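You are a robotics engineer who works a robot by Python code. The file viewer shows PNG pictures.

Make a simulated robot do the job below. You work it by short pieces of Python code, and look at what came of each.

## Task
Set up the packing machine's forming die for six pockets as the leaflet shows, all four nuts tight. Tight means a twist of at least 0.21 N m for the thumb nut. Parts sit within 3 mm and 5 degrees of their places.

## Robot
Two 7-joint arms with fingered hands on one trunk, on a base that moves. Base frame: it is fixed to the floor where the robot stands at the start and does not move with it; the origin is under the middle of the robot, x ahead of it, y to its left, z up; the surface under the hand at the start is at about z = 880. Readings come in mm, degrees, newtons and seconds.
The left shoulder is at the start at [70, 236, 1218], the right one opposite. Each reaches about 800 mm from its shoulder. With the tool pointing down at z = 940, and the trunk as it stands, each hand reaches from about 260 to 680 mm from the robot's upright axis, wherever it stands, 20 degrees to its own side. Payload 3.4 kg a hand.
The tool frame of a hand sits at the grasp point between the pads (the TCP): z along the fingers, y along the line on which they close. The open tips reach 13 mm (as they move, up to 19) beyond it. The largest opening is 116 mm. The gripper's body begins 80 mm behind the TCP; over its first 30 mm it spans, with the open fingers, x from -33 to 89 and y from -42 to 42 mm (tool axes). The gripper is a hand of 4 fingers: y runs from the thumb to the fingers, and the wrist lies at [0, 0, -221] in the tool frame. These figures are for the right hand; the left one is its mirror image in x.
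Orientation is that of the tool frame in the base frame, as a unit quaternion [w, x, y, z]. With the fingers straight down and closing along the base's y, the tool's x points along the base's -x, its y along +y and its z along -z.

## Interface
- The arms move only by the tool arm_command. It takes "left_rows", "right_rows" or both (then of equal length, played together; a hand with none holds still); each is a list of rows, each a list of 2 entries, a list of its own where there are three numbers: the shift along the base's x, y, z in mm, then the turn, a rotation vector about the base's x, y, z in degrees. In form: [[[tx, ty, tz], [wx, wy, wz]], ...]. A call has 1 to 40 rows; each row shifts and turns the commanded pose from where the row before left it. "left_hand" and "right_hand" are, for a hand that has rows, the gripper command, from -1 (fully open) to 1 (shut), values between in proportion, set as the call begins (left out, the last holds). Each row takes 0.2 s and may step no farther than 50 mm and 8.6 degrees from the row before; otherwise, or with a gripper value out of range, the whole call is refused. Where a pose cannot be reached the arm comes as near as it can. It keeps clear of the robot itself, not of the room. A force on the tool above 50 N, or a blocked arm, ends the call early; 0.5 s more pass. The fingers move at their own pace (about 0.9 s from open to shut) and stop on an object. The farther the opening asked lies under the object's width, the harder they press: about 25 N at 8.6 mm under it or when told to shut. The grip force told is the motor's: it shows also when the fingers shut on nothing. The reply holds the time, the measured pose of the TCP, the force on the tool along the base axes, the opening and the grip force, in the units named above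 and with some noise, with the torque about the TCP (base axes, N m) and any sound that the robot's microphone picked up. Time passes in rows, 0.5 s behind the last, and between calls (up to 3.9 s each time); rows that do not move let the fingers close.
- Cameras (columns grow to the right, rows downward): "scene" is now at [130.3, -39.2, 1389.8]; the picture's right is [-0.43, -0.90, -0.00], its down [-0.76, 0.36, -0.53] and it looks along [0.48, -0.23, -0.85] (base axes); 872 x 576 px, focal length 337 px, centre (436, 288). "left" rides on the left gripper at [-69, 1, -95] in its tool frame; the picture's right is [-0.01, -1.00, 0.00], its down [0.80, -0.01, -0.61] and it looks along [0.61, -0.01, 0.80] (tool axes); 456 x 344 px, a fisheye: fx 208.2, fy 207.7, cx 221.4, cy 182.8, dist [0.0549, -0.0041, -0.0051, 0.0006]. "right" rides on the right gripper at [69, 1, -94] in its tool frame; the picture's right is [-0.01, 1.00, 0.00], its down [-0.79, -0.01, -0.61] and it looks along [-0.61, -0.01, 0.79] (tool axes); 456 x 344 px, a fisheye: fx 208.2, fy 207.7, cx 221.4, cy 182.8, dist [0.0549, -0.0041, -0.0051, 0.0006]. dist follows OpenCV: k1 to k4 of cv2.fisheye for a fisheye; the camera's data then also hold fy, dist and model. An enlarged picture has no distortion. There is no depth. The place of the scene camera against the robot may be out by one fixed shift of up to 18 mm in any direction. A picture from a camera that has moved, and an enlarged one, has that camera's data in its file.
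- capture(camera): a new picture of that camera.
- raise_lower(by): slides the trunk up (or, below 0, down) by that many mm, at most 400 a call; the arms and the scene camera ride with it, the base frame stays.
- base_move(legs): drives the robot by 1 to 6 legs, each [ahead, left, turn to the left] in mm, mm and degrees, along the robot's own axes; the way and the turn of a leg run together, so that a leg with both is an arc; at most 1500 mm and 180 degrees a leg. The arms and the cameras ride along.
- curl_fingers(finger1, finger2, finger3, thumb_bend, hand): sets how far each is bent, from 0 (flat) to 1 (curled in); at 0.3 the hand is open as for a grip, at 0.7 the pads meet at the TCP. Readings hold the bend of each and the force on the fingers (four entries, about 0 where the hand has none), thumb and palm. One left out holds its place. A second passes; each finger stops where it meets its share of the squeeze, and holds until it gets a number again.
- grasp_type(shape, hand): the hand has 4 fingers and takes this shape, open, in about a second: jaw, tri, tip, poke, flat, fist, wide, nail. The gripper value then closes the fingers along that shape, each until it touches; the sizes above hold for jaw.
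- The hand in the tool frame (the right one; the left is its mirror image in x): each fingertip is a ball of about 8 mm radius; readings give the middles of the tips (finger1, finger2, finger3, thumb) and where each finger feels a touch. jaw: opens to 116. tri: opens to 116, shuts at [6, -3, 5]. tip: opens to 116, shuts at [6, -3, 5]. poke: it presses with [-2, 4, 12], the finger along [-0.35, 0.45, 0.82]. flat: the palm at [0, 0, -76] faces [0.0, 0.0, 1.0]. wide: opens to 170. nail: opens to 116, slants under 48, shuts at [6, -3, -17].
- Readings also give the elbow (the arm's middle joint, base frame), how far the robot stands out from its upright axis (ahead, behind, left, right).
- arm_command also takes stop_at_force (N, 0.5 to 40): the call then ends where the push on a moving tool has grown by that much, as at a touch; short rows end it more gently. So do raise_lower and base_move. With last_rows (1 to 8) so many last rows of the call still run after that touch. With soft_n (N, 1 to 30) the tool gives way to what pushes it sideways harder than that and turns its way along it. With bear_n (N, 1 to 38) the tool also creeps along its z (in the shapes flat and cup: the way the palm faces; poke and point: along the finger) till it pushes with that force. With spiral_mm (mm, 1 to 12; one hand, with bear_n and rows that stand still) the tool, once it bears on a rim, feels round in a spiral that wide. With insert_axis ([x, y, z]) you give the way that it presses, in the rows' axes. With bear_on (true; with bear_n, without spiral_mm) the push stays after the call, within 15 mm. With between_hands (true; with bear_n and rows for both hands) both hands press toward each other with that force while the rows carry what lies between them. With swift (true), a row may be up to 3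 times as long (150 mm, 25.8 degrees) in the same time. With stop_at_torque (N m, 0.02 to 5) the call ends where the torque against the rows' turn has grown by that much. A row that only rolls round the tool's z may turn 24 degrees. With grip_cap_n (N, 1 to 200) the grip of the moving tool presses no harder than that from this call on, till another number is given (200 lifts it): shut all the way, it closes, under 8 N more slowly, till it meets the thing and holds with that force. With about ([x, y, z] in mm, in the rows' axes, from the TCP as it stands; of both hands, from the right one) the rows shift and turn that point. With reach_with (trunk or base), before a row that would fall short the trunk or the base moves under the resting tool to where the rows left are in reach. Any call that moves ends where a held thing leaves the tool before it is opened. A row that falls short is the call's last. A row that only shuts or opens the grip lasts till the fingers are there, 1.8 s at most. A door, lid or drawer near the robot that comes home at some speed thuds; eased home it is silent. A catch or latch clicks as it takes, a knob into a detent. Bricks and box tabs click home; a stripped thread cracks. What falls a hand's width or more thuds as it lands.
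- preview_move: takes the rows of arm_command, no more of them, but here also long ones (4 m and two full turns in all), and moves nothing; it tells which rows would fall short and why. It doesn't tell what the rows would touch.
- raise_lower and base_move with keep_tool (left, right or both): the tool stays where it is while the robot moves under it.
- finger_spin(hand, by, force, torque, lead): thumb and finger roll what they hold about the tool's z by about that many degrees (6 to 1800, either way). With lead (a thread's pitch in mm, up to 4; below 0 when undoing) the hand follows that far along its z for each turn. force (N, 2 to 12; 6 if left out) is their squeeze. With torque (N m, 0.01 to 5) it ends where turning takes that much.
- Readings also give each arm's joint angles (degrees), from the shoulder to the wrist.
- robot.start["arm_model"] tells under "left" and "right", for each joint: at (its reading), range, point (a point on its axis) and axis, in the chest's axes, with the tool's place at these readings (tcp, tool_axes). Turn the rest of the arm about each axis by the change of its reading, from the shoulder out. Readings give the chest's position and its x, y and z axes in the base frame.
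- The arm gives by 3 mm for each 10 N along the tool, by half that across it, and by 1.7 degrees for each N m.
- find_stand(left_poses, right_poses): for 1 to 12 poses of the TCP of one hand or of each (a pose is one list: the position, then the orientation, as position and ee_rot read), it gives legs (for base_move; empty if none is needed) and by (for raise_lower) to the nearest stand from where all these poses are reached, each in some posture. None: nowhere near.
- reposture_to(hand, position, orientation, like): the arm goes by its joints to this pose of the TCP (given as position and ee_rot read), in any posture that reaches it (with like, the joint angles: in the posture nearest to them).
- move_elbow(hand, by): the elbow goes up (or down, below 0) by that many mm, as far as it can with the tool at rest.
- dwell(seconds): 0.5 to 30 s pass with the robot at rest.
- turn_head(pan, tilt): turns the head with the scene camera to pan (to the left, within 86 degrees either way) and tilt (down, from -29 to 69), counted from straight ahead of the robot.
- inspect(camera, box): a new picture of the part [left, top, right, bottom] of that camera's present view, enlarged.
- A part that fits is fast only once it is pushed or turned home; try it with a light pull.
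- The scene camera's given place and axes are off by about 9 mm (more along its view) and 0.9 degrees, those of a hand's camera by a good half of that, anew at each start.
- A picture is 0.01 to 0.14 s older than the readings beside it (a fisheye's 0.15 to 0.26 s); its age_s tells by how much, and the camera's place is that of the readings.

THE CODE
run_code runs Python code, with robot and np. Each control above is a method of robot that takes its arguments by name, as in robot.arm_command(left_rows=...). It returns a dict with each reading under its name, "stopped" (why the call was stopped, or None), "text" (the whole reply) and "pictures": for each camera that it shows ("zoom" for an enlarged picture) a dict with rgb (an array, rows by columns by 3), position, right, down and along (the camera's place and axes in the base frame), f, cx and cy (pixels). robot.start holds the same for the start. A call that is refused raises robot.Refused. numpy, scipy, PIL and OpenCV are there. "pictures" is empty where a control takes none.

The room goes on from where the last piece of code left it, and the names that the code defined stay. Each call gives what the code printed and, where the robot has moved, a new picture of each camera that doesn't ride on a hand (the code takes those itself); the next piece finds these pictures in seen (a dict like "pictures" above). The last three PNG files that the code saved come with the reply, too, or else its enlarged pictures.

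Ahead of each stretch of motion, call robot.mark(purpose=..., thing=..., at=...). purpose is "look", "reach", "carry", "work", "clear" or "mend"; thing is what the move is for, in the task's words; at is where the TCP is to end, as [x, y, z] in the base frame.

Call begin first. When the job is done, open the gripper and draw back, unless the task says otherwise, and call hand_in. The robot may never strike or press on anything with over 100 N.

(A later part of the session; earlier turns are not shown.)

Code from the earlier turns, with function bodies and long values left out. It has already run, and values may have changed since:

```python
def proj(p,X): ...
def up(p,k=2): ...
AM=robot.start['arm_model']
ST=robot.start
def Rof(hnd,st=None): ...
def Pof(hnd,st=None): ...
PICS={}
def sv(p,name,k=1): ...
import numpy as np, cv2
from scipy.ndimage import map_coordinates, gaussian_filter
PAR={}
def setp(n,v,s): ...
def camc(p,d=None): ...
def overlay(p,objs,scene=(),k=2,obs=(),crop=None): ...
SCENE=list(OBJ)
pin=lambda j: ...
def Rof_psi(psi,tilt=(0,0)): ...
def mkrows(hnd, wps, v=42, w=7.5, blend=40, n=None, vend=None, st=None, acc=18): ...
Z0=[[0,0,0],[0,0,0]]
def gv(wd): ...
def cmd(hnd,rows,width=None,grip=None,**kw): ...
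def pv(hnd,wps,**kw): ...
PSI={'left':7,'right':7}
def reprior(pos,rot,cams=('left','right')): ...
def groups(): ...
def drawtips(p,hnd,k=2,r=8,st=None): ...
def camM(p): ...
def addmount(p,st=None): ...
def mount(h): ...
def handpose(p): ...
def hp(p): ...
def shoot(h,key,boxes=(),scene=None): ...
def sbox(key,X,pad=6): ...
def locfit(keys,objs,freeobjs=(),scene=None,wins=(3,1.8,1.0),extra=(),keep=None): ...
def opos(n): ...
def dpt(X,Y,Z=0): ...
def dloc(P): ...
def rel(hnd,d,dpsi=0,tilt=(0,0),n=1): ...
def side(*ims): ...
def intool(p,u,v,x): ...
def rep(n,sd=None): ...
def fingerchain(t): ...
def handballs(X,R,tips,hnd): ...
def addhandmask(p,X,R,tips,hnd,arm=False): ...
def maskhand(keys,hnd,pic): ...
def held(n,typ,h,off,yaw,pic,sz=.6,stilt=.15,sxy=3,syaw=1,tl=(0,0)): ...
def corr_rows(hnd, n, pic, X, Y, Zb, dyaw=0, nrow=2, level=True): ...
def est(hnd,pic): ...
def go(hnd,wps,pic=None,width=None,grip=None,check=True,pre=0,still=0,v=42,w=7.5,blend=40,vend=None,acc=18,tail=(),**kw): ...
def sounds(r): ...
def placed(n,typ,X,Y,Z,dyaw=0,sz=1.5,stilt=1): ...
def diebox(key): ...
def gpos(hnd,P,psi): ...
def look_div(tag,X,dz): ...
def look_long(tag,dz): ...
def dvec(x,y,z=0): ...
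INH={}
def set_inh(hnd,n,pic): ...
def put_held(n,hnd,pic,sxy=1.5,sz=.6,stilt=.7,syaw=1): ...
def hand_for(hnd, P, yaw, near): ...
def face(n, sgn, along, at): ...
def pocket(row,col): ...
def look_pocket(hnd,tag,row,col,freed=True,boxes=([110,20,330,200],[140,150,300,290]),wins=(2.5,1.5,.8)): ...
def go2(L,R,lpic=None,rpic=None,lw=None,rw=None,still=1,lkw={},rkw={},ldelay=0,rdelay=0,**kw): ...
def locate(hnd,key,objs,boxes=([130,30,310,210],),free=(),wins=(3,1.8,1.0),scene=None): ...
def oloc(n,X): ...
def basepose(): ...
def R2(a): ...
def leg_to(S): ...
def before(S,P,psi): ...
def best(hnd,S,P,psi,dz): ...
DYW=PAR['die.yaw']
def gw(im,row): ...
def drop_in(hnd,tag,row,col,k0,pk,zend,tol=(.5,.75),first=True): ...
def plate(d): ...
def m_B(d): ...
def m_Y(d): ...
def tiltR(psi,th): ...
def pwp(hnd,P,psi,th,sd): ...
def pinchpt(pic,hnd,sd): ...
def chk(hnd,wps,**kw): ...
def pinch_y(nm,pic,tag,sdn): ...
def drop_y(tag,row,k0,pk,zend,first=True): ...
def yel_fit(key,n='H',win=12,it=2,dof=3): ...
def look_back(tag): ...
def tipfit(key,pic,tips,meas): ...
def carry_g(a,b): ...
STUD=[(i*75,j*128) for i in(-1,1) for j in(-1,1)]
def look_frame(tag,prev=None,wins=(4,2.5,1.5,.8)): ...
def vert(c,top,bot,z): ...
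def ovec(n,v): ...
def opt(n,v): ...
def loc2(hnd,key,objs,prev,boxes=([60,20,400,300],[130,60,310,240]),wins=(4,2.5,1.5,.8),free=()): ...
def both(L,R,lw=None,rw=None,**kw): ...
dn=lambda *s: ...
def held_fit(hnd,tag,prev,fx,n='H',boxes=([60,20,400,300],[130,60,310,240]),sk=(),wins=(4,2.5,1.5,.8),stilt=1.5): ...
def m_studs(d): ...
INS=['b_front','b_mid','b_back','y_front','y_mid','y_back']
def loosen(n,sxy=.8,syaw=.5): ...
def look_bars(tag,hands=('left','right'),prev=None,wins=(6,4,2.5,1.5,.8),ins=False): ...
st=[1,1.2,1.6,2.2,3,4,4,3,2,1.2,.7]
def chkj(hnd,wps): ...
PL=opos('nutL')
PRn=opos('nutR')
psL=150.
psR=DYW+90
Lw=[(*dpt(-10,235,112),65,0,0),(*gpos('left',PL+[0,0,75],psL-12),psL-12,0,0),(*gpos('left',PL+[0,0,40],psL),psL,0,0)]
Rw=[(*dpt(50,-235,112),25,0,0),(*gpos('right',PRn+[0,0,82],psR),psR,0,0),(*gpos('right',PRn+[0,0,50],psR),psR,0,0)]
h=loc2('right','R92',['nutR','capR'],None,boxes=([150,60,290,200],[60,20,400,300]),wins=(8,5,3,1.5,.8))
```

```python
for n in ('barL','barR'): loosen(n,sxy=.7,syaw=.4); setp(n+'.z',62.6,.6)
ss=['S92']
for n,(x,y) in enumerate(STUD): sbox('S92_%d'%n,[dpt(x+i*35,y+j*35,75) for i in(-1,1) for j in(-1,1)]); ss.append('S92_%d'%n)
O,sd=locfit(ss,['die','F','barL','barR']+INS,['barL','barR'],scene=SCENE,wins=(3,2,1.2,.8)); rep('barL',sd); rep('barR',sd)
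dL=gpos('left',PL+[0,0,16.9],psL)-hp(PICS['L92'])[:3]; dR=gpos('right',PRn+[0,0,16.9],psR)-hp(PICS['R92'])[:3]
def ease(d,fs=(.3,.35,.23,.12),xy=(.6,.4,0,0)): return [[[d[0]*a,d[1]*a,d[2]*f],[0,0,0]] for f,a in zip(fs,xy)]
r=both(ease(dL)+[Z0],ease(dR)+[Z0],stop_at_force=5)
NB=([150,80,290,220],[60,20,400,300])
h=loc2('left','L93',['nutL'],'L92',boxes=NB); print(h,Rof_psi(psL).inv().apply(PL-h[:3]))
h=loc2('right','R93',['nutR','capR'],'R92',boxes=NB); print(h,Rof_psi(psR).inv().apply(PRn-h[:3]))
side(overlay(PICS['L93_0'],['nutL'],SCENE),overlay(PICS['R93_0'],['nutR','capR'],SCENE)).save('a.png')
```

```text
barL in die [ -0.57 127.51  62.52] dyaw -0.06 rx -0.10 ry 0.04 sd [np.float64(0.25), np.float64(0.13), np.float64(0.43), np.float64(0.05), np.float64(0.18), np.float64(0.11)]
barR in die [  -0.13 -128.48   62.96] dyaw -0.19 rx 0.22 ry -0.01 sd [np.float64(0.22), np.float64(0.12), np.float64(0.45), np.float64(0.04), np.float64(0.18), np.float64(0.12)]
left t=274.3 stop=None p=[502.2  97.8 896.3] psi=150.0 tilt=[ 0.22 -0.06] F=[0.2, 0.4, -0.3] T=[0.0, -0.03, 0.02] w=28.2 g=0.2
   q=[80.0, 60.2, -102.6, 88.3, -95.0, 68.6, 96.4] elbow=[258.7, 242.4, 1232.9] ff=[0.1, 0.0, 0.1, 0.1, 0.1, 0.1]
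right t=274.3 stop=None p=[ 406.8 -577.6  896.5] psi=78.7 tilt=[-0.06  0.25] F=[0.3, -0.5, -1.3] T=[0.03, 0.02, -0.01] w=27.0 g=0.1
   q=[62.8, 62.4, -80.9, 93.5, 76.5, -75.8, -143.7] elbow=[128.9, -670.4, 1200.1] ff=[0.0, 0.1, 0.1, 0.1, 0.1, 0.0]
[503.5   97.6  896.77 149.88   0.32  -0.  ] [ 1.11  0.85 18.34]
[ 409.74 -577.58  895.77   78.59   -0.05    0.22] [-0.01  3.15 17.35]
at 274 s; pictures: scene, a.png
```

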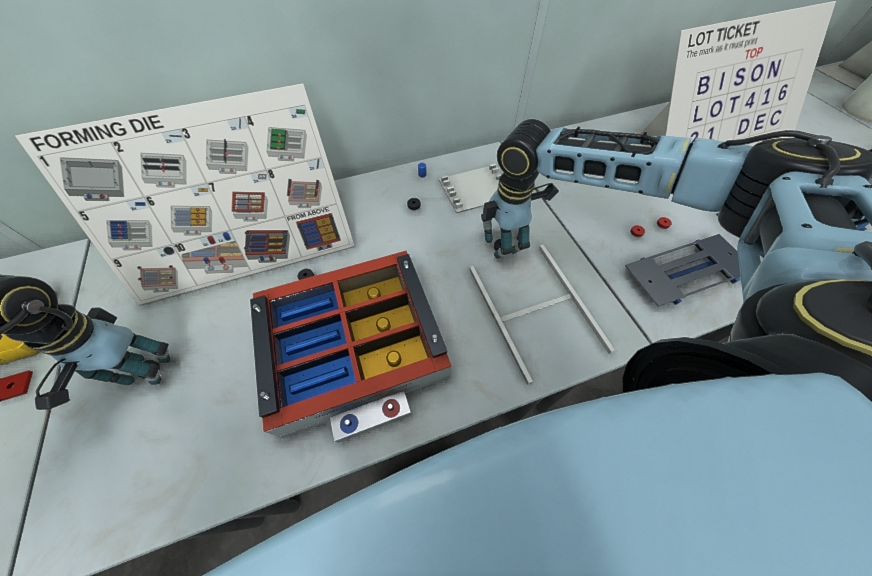

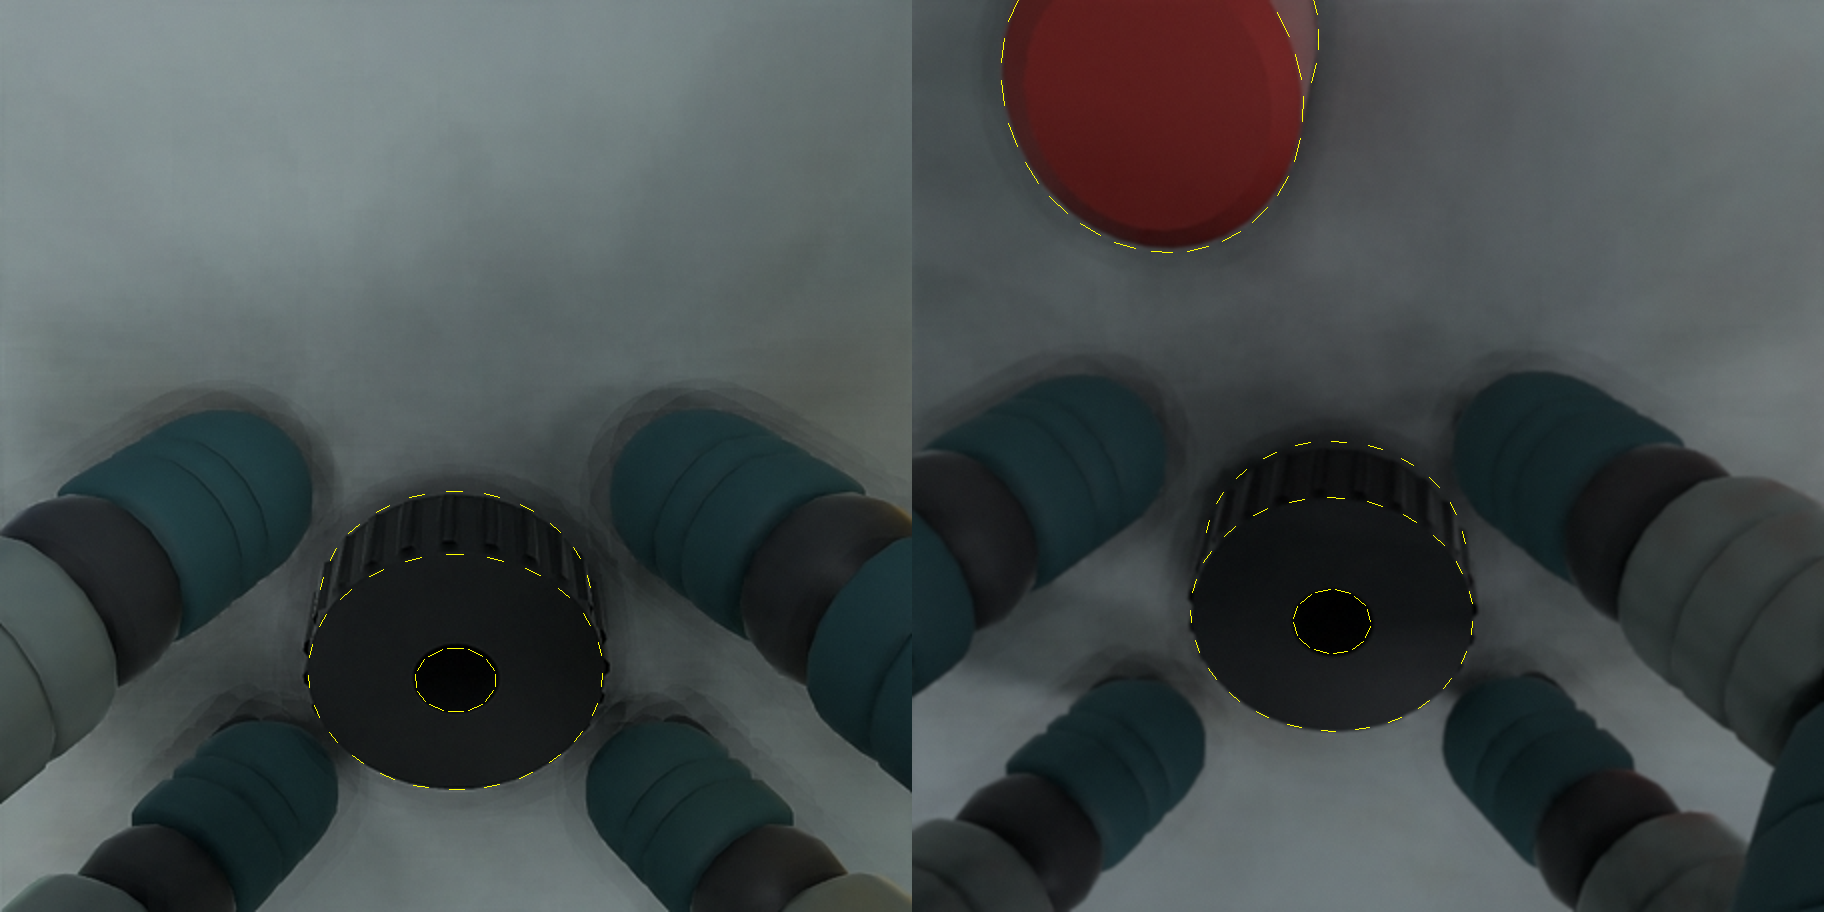

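```python
r=cmd('left',dn(1.2)+[Z0]*4,grip=1,grip_cap_n=20); print(r['left_fingertips'],r['left_finger forces'],r['left_bend']); print(r['text'][:900])
ks=shoot('left','L94',NB); sv(PICS['L94_0'],'a.png',2)
```

```text
left t=275.8 stop=None p=[503.8  98.7 893.9] psi=150.0 tilt=[0.25 0.05] F=[-0.3, 0.2, -0.3] T=[0.0, 0.02, 0.01] w=4.8 g=19.7
   q=[79.8, 60.1, -102.6, 88.0, -95.0, 68.4, 96.3] elbow=[258.1, 240.7, 1229.7] ff=[22.7, 13.9, 21.0, 0.0, 9.2, 0.0]
[[-18.2, 3.9, 0.2], [19.2, 1.6, 0.9], [18.7, -5.7, 2.5], [-18.9, -5.2, 2.7]] [22.7, 13.9, 21.0, 0.0, 9.2, 0.0] [0.73, 0.74, 0.72, 0.77]
clock: 275.8
left_position: [503.8, 98.7, 893.9]
left_ee_rot: [-0.002, 0.966, -0.259, -0.001]
left_contact_force: [-0.3, 0.2, -0.3]
left_mean force: [-0.1, -0.17, 0.14]
left_wrist_torque: [0.0, 0.02, 0.01]
left_width: 4.8
left_gripper_force: 19.7
left_shape: tip
left_bend: [0.73, 0.74, 0.72, 0.77]
left_finger forces: [22.7, 13.9, 21.0, 0.0, 9.2, 0.0]
left_fingertips: [[-18.2, 3.9, 0.2], [19.2, 1.6, 0.9], [18.7, -5.7, 2.5], [-18.9, -5.2, 2.7]]
left_touch: [[-14.8, 0.7, 2.3], [13.5, -0.8, 1.2], [14.4, -2.4, 2.2], [-14.0, -3.2, 2.3]]
left_joint angles: [79.8, 60.1, -102.6, 88.0, -95.0, 68.4, 96.3]
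left_elbow: [258.1, 240.7, 1229.7]
right_position: [407.0, -577.3, 896.7]
right_ee_rot: [-0.002, -0.634, 0.773, 0.001]
right_contact_force: [0.6, 0.6, 0.3]
right_mean force: [-0.12, -0.03, -0.08]
right_wrist_torque: [0.02, 0.01, 0.02]
right_width: 27.0
right_gripper_force: 0.1
right_shape: jaw
rig
at 276 s; pictures: scene, a.png
```

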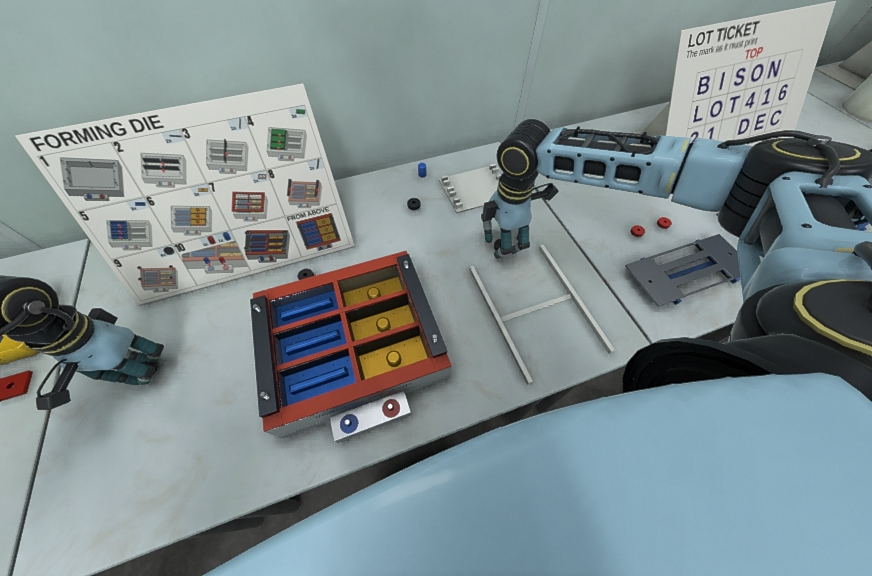

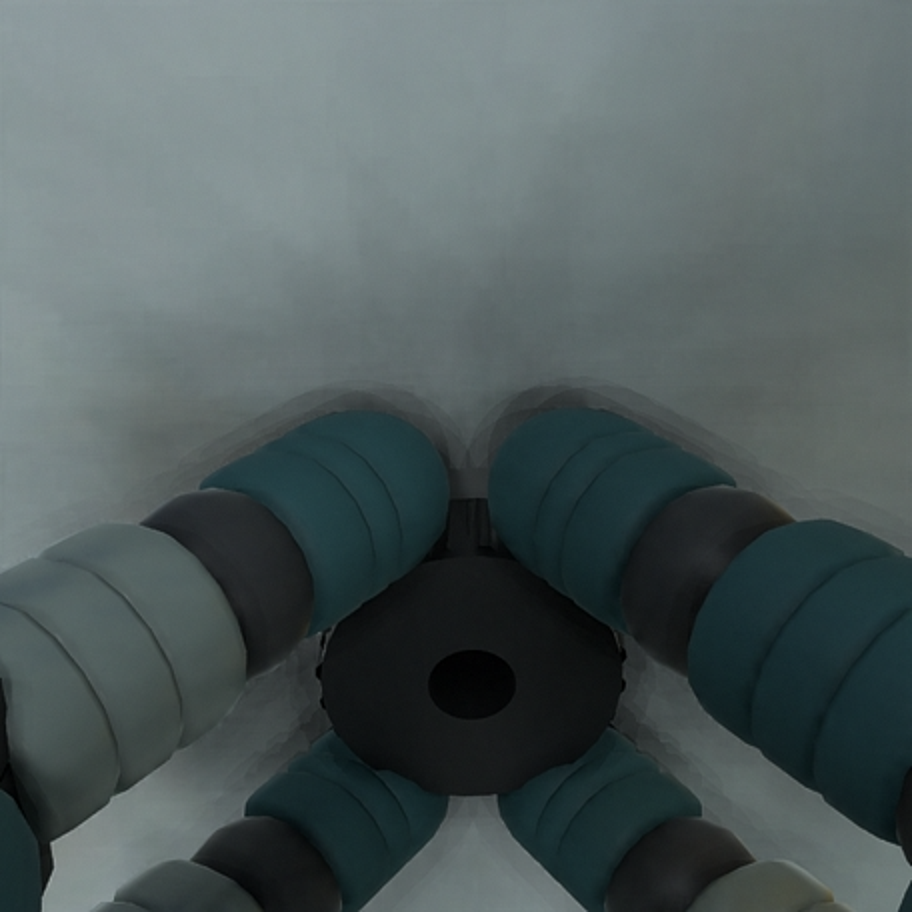

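```python
r=robot.capture(camera='left'); print({k:r[k] for k in r if k.startswith('left') and k not in('left_ee_rot',)}, r['clock'], r['pictures']['left'].get('age_s'))
ks=shoot('left','L95',NB); side(up(PICS['L95_0'],2),up(PICS['L95'],2)).save('a.png')
sbox('S95',[PL+[i*45,j*45,z] for i in(-1,1) for j in(-1,1) for z in (0,40)]); sv(PICS['S95'],'b.png')
```

```text
Traceback (most recent call last):
  File "code130", line 1, in <module>
    r=robot.capture(camera='left'); print({k:r[k] for k in r if k.startswith('left') and k not in('left_ee_rot',)}, r['clock'], r['pictures']['left'].get('age_s'))
                                                                                                                    ~^^^^^^^^^
KeyError: 'clock'
at 276 s; pictures: none, as the robot has not moved
```

```python
print(r['text'][:600], r['pictures']['left'].keys(), r['pictures']['left'].get('age_s'))
ks=shoot('left','L95',NB); side(up(PICS['L95_0'],2),up(PICS['L95'],2)).save('a.png')
sbox('S95',[PL+[i*45,j*45,z] for i in(-1,1) for j in(-1,1) for z in (0,40)]); sv(PICS['S95'],'b.png')
```

```text
taken dict_keys(['position', 'right', 'down', 'along', 'f', 'cx', 'cy', 'fy', 'dist', 'model', 'age_s', 'rgb']) 0.209
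at 276 s; pictures: a.png, b.png
```

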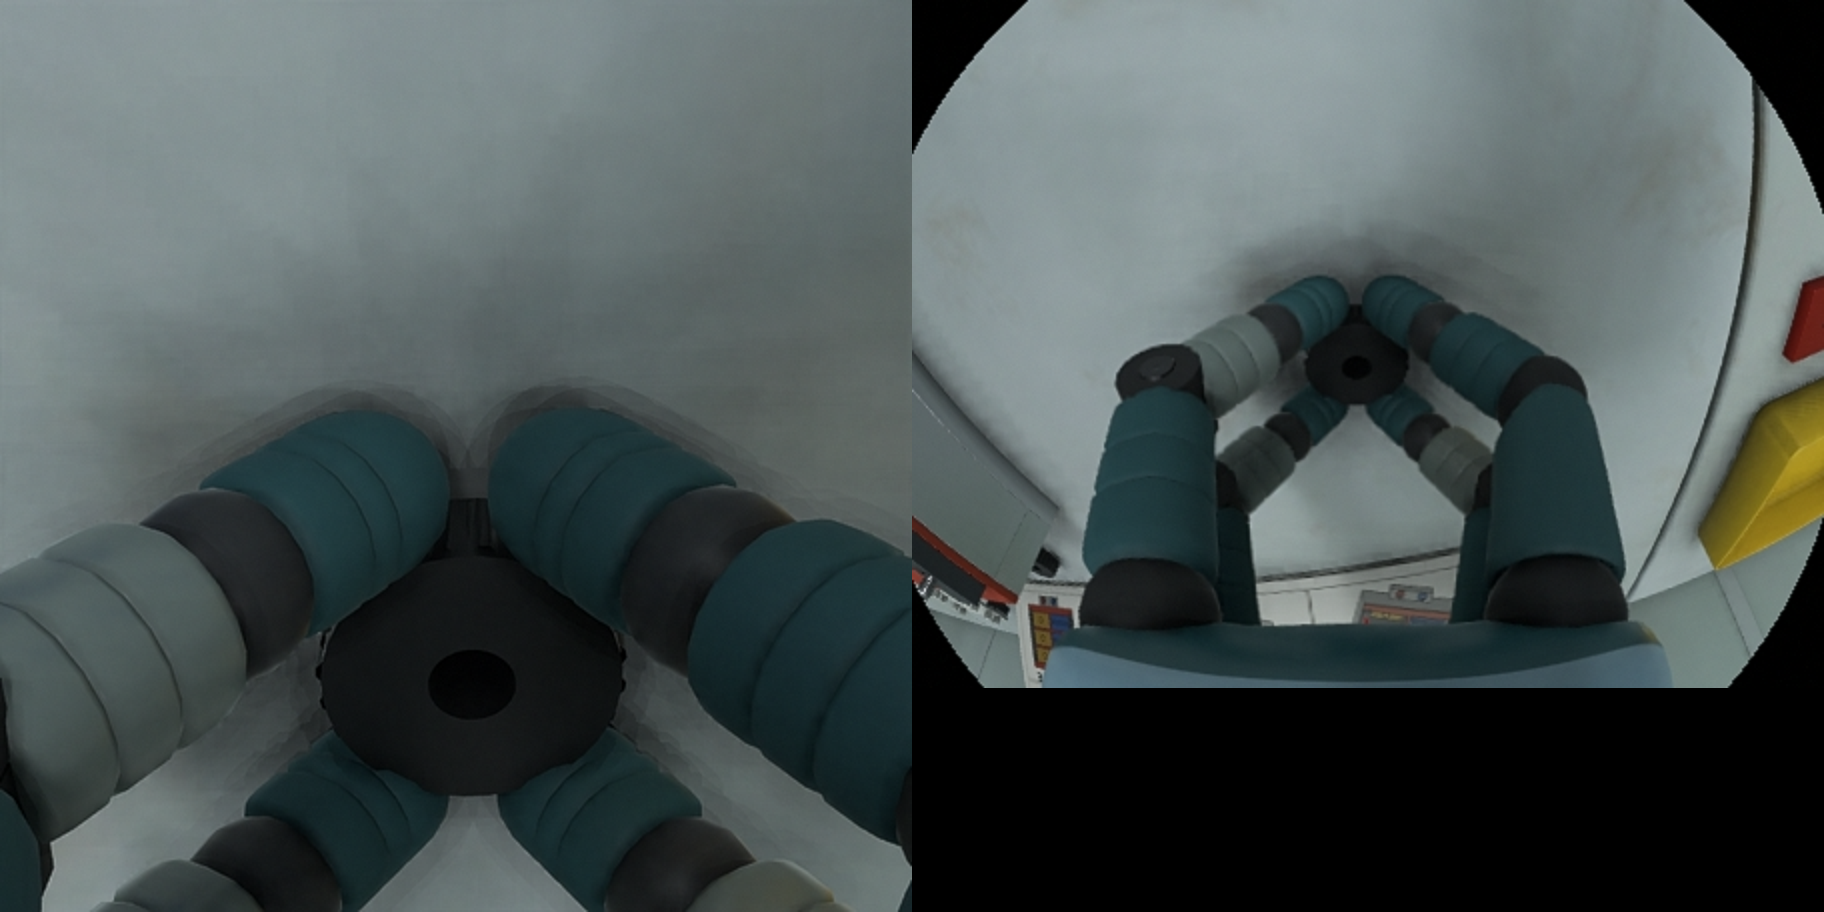

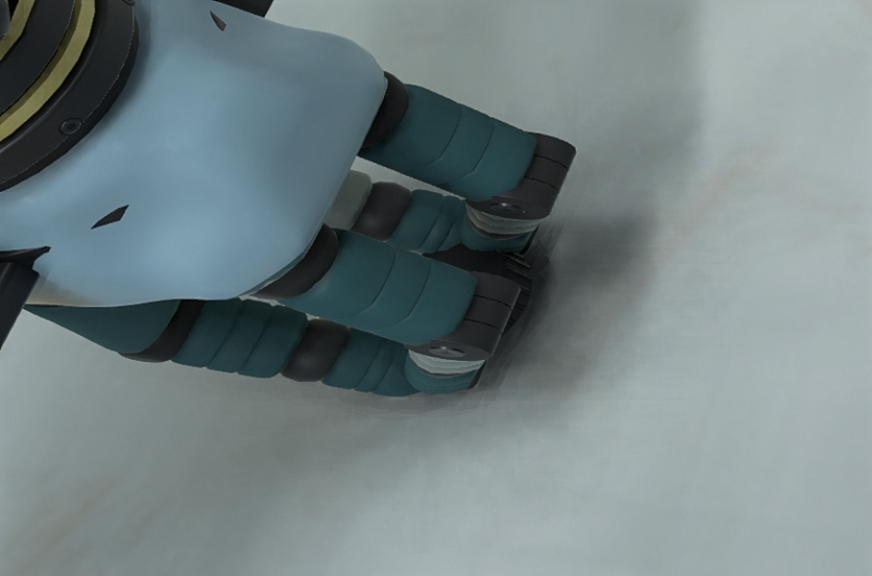

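```python
r=cmd('right',rel('right',Rof_psi(psR).apply([0,1.0,.4]))+[Z0]*4,grip=1,grip_cap_n=20); print(r['right_fingertips'],r['right_finger forces'],r['right_touch'])
ks=shoot('right','R95',NB)
setp('nut.q',4.25,.1)
def nutfit(hnd,k,n,dz=.5):
    # nut against the camera from its hole and the free parts of its rim
    p=PICS[k+'_0']; c=camc(p); G=gaussian_filter(p['rgb'].astype(float).mean(2),.8); X,Rh=handpose(PICS[k]); sg=1 if hnd=='left' else -1
    for it,win in enumerate((3.5,2,1.2)):
        t=opt(n,[0,0,PAR['nut.h']]); ex=Rh.apply([sg,0,0]); ex[2]=0; ex/=np.linalg.norm(ex); ey=np.cross([0,0,1],ex); A=[];B=[]
        for rad,angs in ((4.25,range(0,360,15)),(14.75,[-8,-4,0,4,8,70,76,82,88,-70,-76,-82,-88])):
            for a in np.radians(list(angs)):
                u=np.cos(a)*ex+np.sin(a)*ey; ds=np.arange(-win,win,.05); uv=np.array(proj(c,t+np.outer(rad+ds,u))); uv=uv if uv.shape[-1]==2 else uv.T
                v=map_coordinates(G,[uv[:,1],uv[:,0]],order=1); g=np.gradient(v); i=np.argmax(g)
                if g[i]<.15: continue
                A.append([u[0],u[1],rad<5,rad>5]); B.append(ds[i])
        A=np.array(A,float);B=np.array(B); w=np.ones(len(B))
        for q in range(4): s=np.linalg.lstsq(A*w[:,None],B*w,rcond=None)[0]; w=1/np.sqrt(1+((B-A@s)/.2)**2)
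        PAR[n+'.x']+=s[0]; PAR[n+'.y']+=s[1]
    print(n,'n',len(B),'dr hole %.2f rim %.2f'%(s[2],s[3]),'rms %.2f'%np.sqrt(np.median((B-A@s)**2)))
carry_g('L93','L95'); carry_g('R93','R95')
nutfit('left','L95','nutL'); nutfit('right','R95','nutR')
set_inh('left','nutL','L95'); set_inh('right','nutR','R95'); print(INH['left'][2],INH['right'][2])
side(overlay(PICS['L95_0'],['nutL'],[]),overlay(PICS['R95_0'],['nutR'],[])).save('a.png')
```

```text
right t=277.5 stop=None p=[ 406.7 -577.8  896. ] psi=78.7 tilt=[-0.06  0.25] F=[0.8, 0.4, -0.6] T=[0.01, -0.03, 0.03] w=0.1 g=19.9
   q=[62.8, 62.5, -80.9, 93.5, 76.5, -75.7, -143.7] elbow=[126.1, -676.4, 1199.4] ff=[0.1, 0.0, 0.0, 0.0, 0.0, 0.0]
Traceback (most recent call last):
  File "code132", line 1, in <module>
    r=cmd('right',rel('right',Rof_psi(psR).apply([0,1.0,.4]))+[Z0]*4,grip=1,grip_cap_n=20); print(r['right_fingertips'],r['right_finger forces'],r['right_touch'])
                                                                                                                                                 ~^^^^^^^^^^^^^^^
KeyError: 'right_touch'
at 277 s; pictures: scene
```

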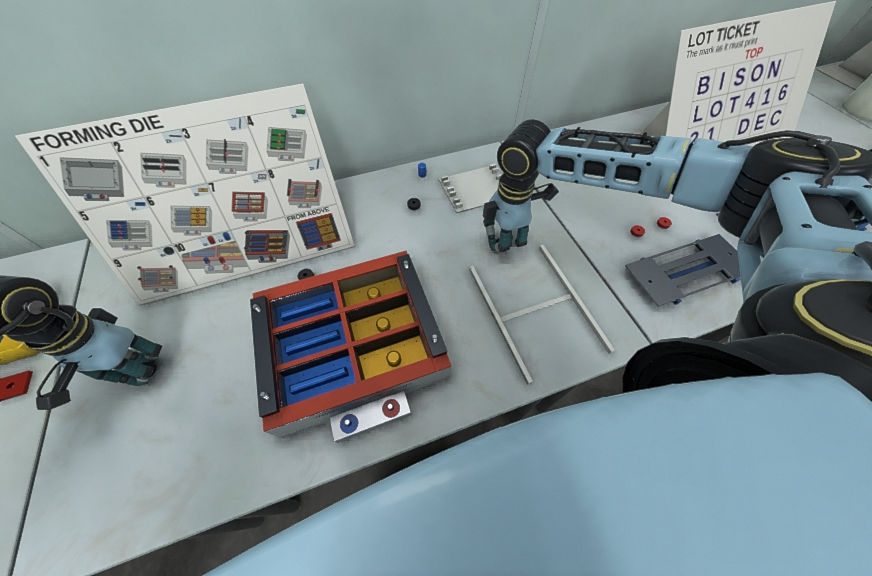

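```python
print(ST['right_fingertips'],ST['right_bend'])
ks=shoot('right','R95',NB); side(up(PICS['R95_0'],2),up(PICS['R95'],2)).save('a.png')
sbox('S95r',[PRn+[i*50,j*50,z] for i in(-1,1) for j in(-1,1) for z in (0,40)]); sv(PICS['S95r'],'b.png')
```

```text
[[18.7, 4.0, 3.1], [-19.2, 1.5, 2.0], [-19.3, -2.5, 2.9], [20.0, -0.2, 1.9]] [0.72, 0.73, 0.73, 0.71]
at 277 s; pictures: a.png, b.png
```

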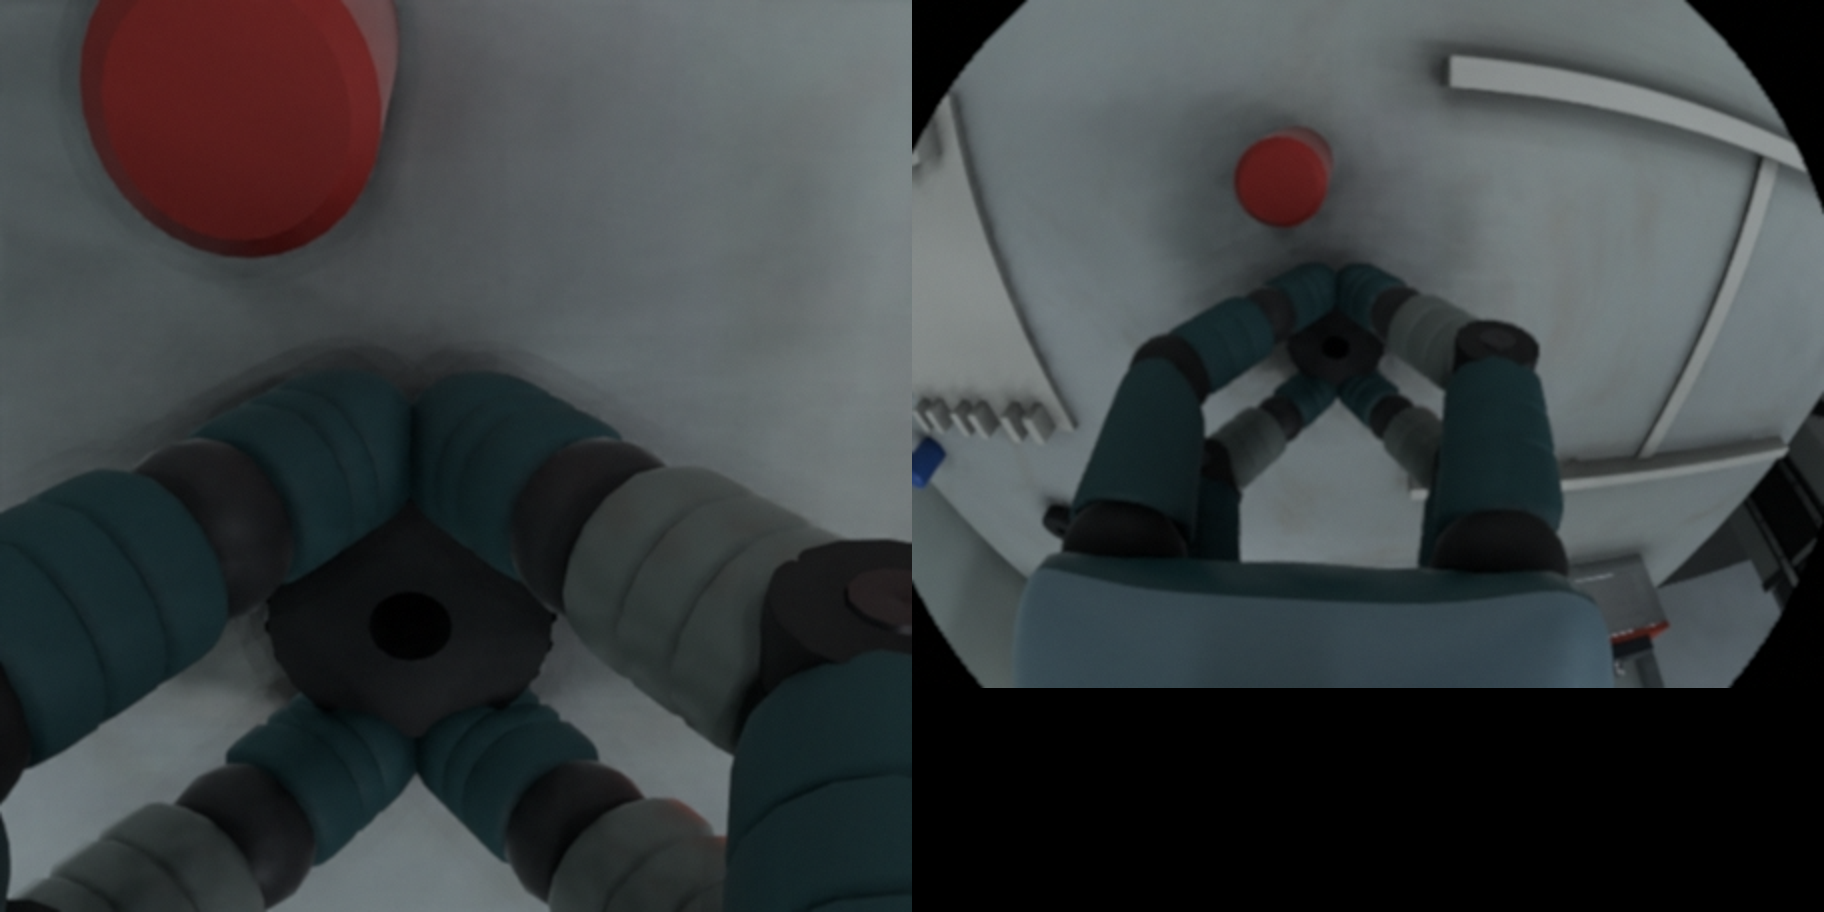

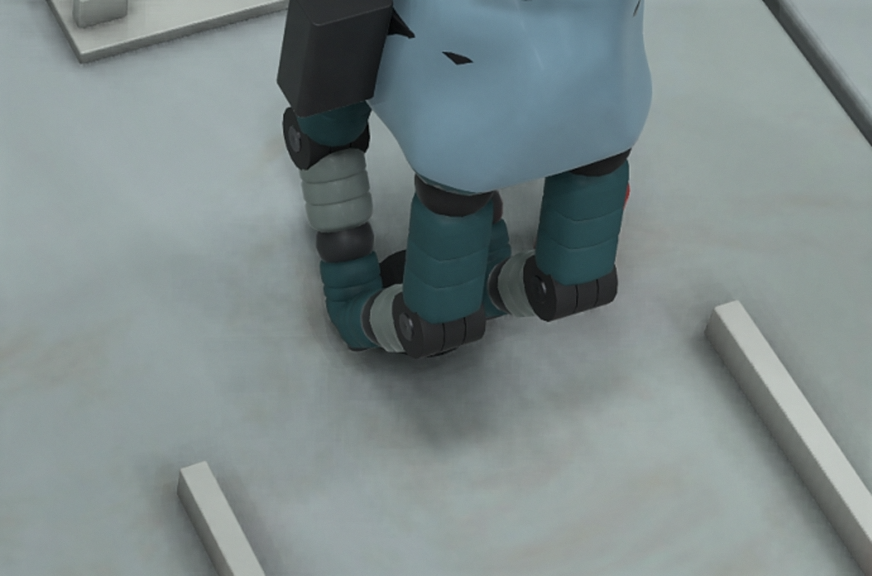

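```python
print(ST['text'][:1400])
ks=shoot('left','L96',NB); side(up(PICS['L96_0'],2),up(PICS['R95_0'],2)).save('a.png')
```

```text
clock: 277.5
left_position: [503.9, 98.6, 893.9]
left_ee_rot: [-0.002, 0.966, -0.259, -0.001]
left_contact_force: [1.2, 0.8, -0.5]
left_mean force: [0.04, -0.17, 0.2]
left_wrist_torque: [-0.01, 0.01, -0.01]
left_width: 0.0
left_gripper_force: 19.9
left_shape: tip
left_bend: [0.73, 0.75, 0.71, 0.73]
left_finger forces: [17.3, 20.2, 15.5, 0.1, 17.4, 0.0]
left_fingertips: [[-18.6, 2.4, 2.8], [19.2, -1.0, 1.5], [18.9, -6.5, 4.4], [-20.7, -2.7, 2.3]]
left_touch: [[-14.9, 0.5, 3.3], [14.2, -3.5, 2.3], [13.9, -3.7, 3.7], [-14.4, -2.6, 1.9]]
left_joint angles: [79.8, 60.1, -102.6, 88.0, -95.0, 68.4, 96.3]
left_elbow: [258.1, 240.7, 1229.7]
right_position: [406.7, -577.8, 896.0]
right_ee_rot: [-0.002, -0.634, 0.773, 0.001]
right_contact_force: [0.8, 0.4, -0.6]
right_mean force: [-0.16, -0.24, 0.19]
right_wrist_torque: [0.01, -0.03, 0.03]
right_width: 0.1
right_gripper_force: 19.9
right_shape: jaw
right_bend: [0.72, 0.73, 0.73, 0.71]
right_finger forces: [0.1, 0.0, 0.0, 0.0, 0.0, 0.0]
right_fingertips: [[18.7, 4.0, 3.1], [-19.2, 1.5, 2.0], [-19.3, -2.5, 2.9], [20.0, -0.2, 1.9]]
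right_joint angles: [62.8, 62.5, -80.9, 93.5, 76.5, -75.7, -143.7]
right_elbow: [126.1, -676.4, 1199.4]
right joints allow a turn about the tool's z of: [320.0, -30.0]
trunk travel left (down, up): [-773.0, 167.0]
robot x, y, heading: [-26.2, -192.1, -6.9]
stands out: [538.0, 263.0, 525.0, 531.0]
chest position: [
at 277 s; pictures: a.png
```

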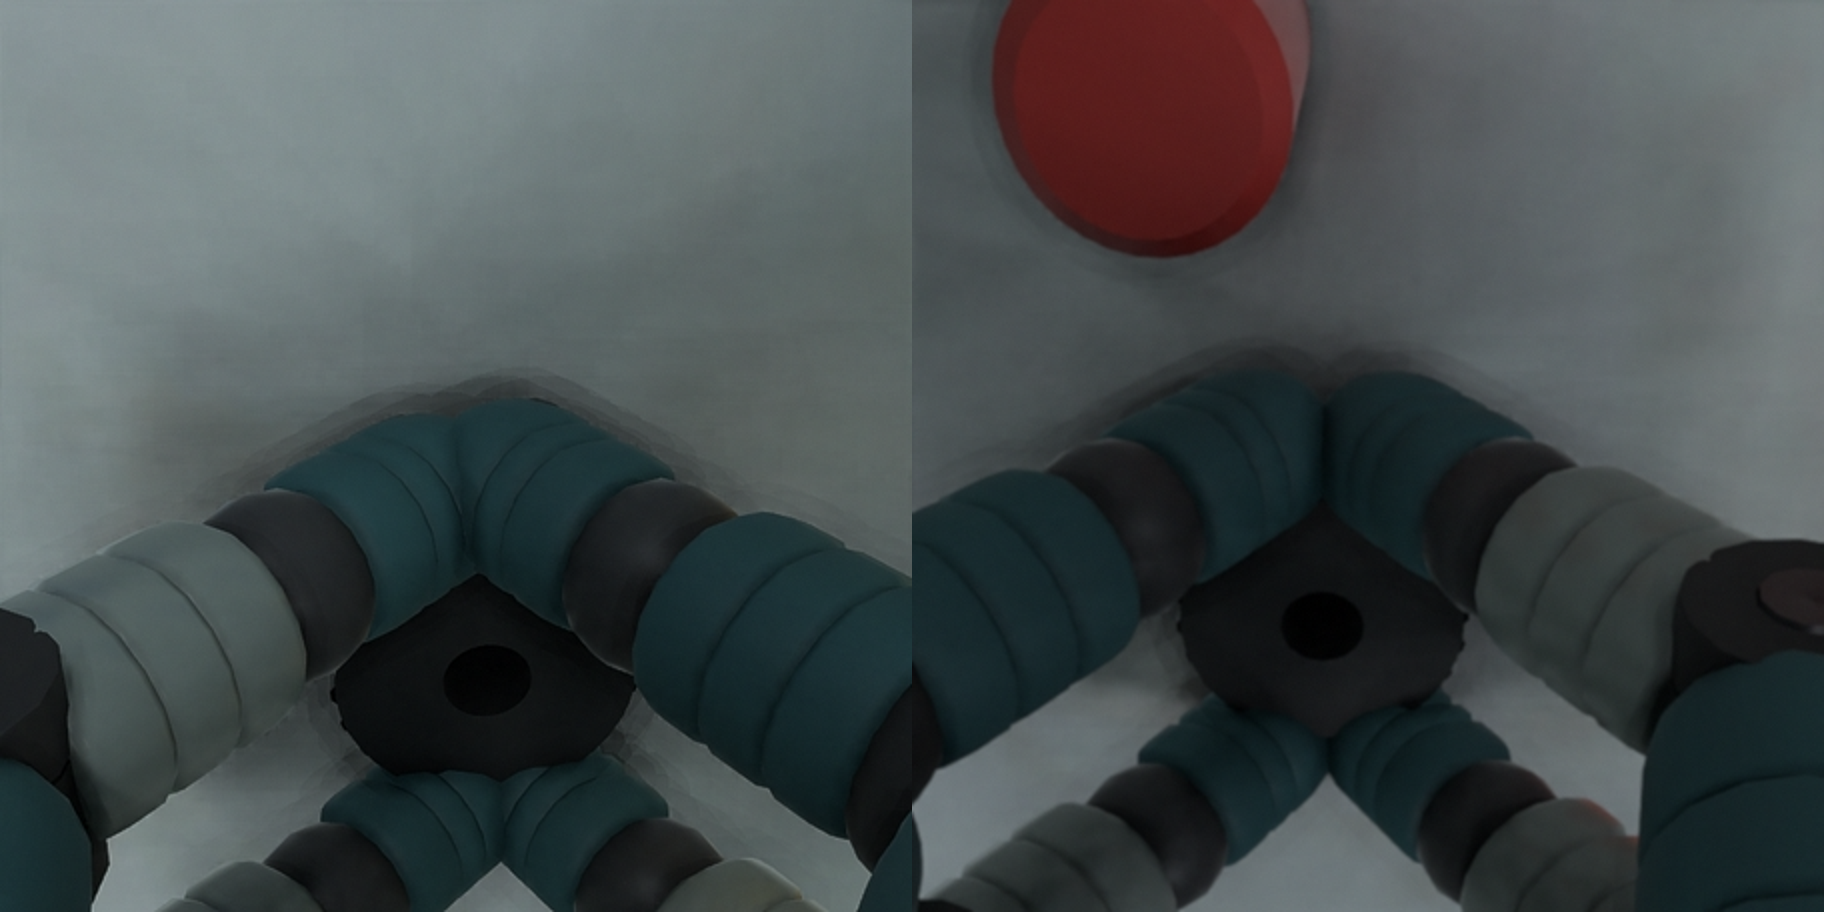

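```python
robot.mark(purpose='mend',thing='thumb nut',at=[float(v) for v in Pof('right')-[0,0,2.2]])
r=cmd('right',[Z0]+dn(1.3,.9),width=14,stop_at_force=4)
r=cmd('right',[Z0]*4,grip=1); print(r['right_fingertips'],r['right_finger forces'],r.get('right_touch'),r.get('right_mean force'))
print(r['left_fingertips'],r['left_finger forces'],r.get('left_touch'))
ks=shoot('right','R96',NB); ks=shoot('left','L97',NB); side(up(PICS['L97_0'],2),up(PICS['R96_0'],2)).save('a.png')
```

```text
right t=279.3 stop=None p=[ 405.5 -575.1  894.7] psi=78.7 tilt=[-0.06  0.25] F=[0.5, 0.3, 0.0] T=[-0.05, 0.02, -0.04] w=10.7 g=3.0
   q=[62.6, 62.5, -81.0, 93.7, 76.4, -75.6, -143.5] elbow=[126.1, -676.4, 1199.4] ff=[2.6, 0.0, 10.3, 0.0, 7.4, 0.0]
right t=281.0 stop=None p=[ 405.6 -575.1  894.7] psi=78.7 tilt=[-0.06  0.25] F=[1.1, 0.4, -0.5] T=[0.02, 0.0, 0.01] w=4.6 g=20.2
   q=[62.6, 62.5, -81.0, 93.7, 76.4, -75.6, -143.5] elbow=[126.1, -676.4, 1199.4] ff=[18.1, 29.4, 28.4, 0.1, 14.6, 0.1]
[[18.9, 0.3, -0.4], [-19.2, 0.0, 0.4], [-19.4, -6.5, 3.4], [20.0, -6.4, 1.7]] [18.1, 29.4, 28.4, 0.1, 14.6, 0.1] [[14.0, -1.2, 0.5], [-16.5, -2.6, 0.9], [-16.7, -4.8, 2.2], [15.3, -5.3, 1.8]] [0.0, -0.14, 0.08]
[[-18.8, 3.6, 4.5], [18.7, -2.2, 1.4], [19.0, -7.7, 4.7], [-20.7, -2.0, 1.9]] [0.1, 0.1, 0.1, 0.1, 0.0, 0.0] None
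at 281 s; pictures: scene, a.png
```

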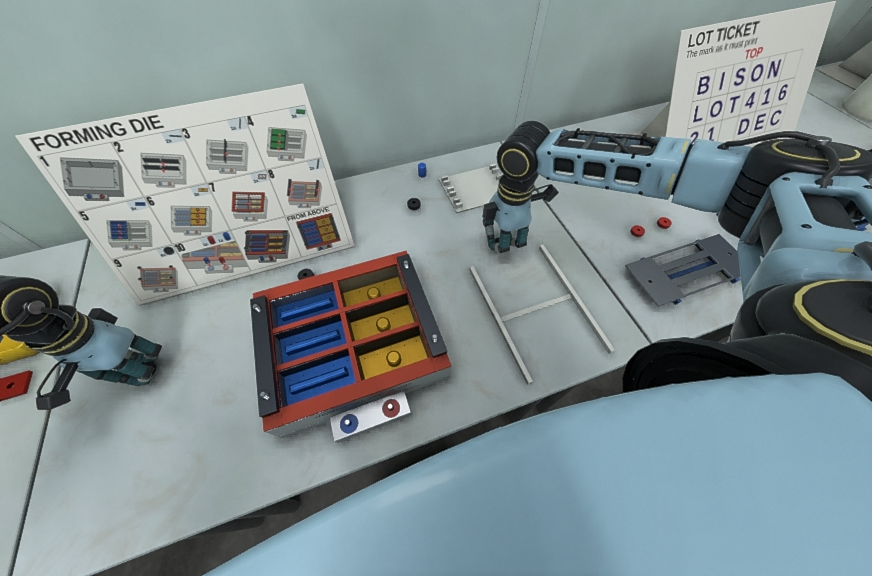

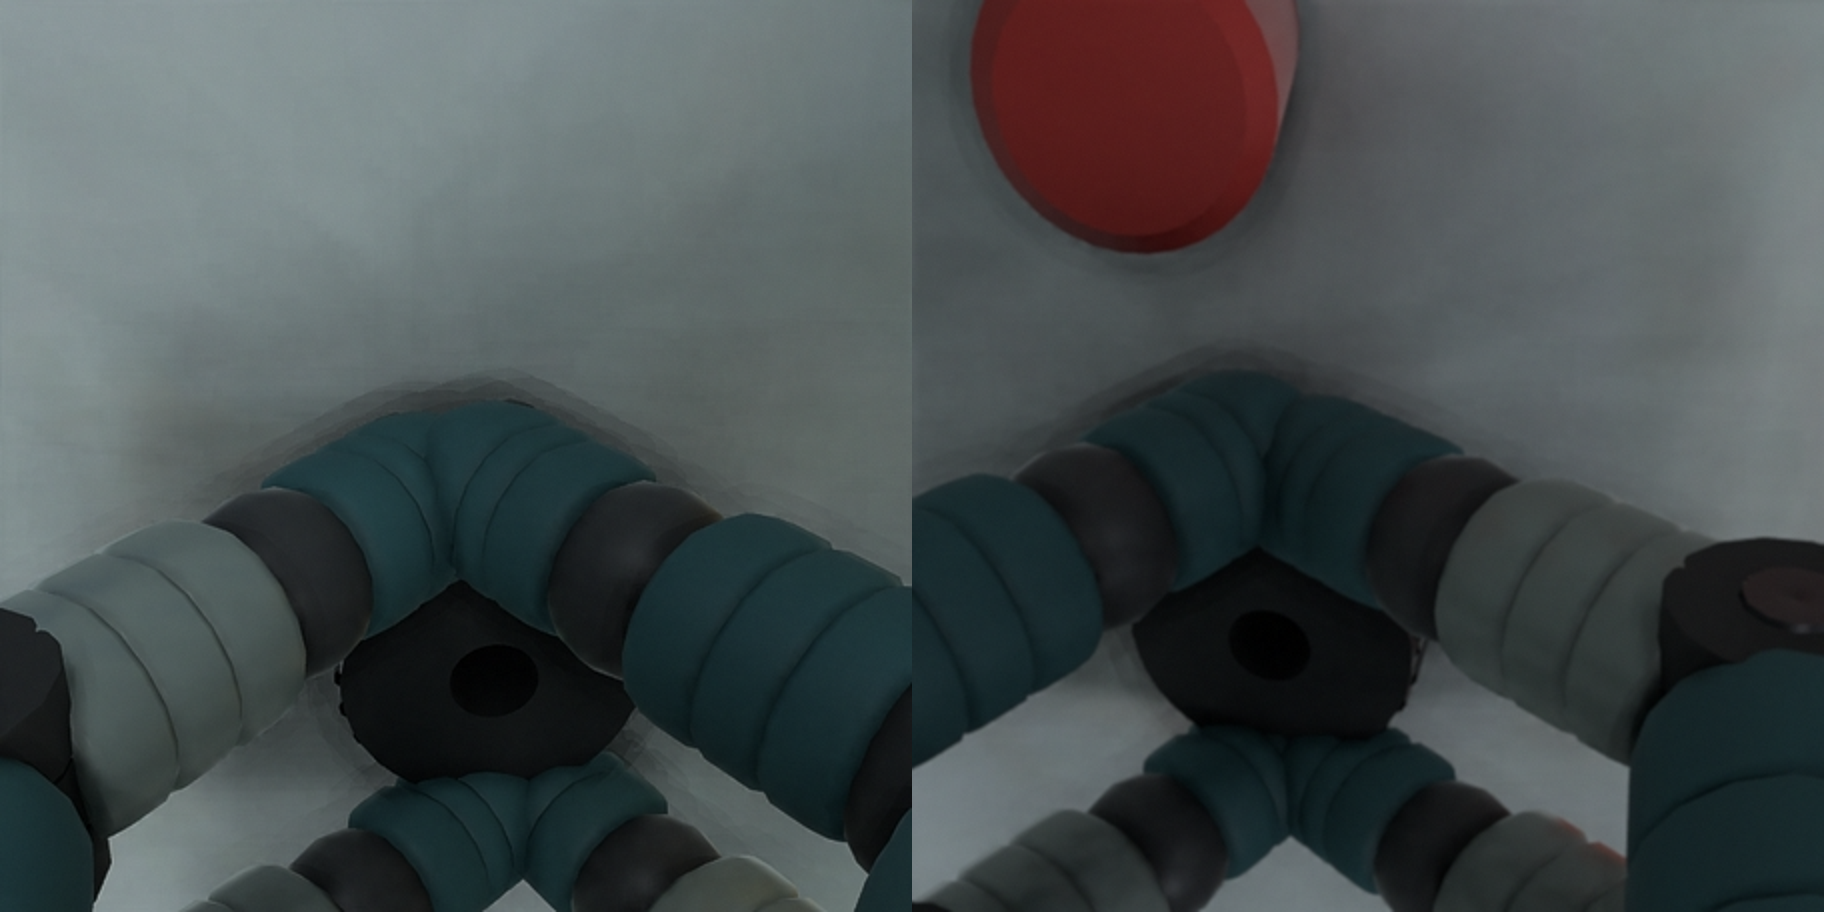

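```python
robot.mark(purpose='mend',thing='thumb nuts',at=[float(v) for v in Pof('left')+Rof_psi(psL).apply([19,0,-1])])
r=both([Z0]*3,[Z0]*3,lw=42,rw=42)
ks=shoot('right','R98',NB); ks=shoot('left','L98',NB); carry_g('L93','L98'); carry_g('R93','R98')
def nutfit(hnd,k,n,rim=(),wins=(3.5,2,1.2)):
    # nut against the camera from its hole and the free parts of its rim
    p=PICS[k+'_0']; c=camc(p); G=gaussian_filter(p['rgb'].astype(float).mean(2),.8); X,Rh=handpose(PICS[k]); sg=1 if hnd=='left' else -1
    for it,win in enumerate(wins):
        t=opt(n,[0,0,PAR['nut.h']]); ex=Rh.apply([sg,0,0]); ex[2]=0; ex/=np.linalg.norm(ex); ey=np.cross([0,0,1],ex); A=[];B=[]
        for rad,angs in ((4.25,range(0,360,15)),(14.75,rim)):
            for a in np.radians(list(angs)):
                u=np.cos(a)*ex+np.sin(a)*ey; ds=np.arange(-win,win,.05); uv=np.array(proj(c,t+np.outer(rad+ds,u))); uv=uv if uv.shape[-1]==2 else uv.T
                v=map_coordinates(G,[uv[:,1],uv[:,0]],order=1); g=np.gradient(v); i=np.argmax(g)
                if g[i]<.15: continue
                A.append([u[0],u[1],rad<5,rad>5]); B.append(ds[i])
        A=np.array(A,float);B=np.array(B); w=np.ones(len(B))
        for q in range(4): s=np.linalg.lstsq(A*w[:,None],B*w,rcond=None)[0]; w=1/np.sqrt(1+((B-A@s)/.2)**2)
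        PAR[n+'.x']+=s[0]; PAR[n+'.y']+=s[1]
    print(n,'n',len(B),'dr hole %.2f rim %.2f'%(s[2],s[3]),'rms %.2f'%np.sqrt(np.median((B-A@s)**2)),'in tool',Rh.inv().apply(opos(n)-X).round(2))
RIM=list(range(-80,81,8))
nutfit('left','L98','nutL',RIM,wins=(6,3.5,2,1.2)); nutfit('right','R98','nutR',RIM,wins=(6,3.5,2,1.2))
side(overlay(PICS['L98_0'],['nutL'],[]),overlay(PICS['R98_0'],['nutR','capR'],[])).save('a.png')
```

```text
left t=282.3 stop=None p=[503.6  98.6 894. ] psi=150.0 tilt=[0.25 0.05] F=[0.0, -0.2, 0.3] T=[-0.02, -0.05, -0.05] w=43.6 g=0.0
   q=[79.8, 60.1, -102.6, 88.1, -95.0, 68.4, 96.3] elbow=[258.1, 240.7, 1229.7] ff=[0.0, 0.0, 0.1, 0.1, 0.0, 0.1]
right t=282.3 stop=None p=[ 405.5 -575.1  894.8] psi=78.7 tilt=[-0.06  0.25] F=[0.0, 0.3, -0.3] T=[-0.02, 0.03, 0.01] w=43.0 g=0.1
   q=[62.6, 62.5, -81.0, 93.7, 76.4, -75.6, -143.5] elbow=[126.1, -676.4, 1199.4] ff=[0.0, 0.0, 0.1, 0.0, 0.0, 0.1]
nutL n 19 dr hole -0.45 rim -0.39 rms 0.48 in tool [ 0.06  1.87 15.86]
nutR n 45 dr hole 0.11 rim 0.21 rms 0.03 in tool [ 1.54 -8.16 15.91]
at 282 s; pictures: scene, a.png
```

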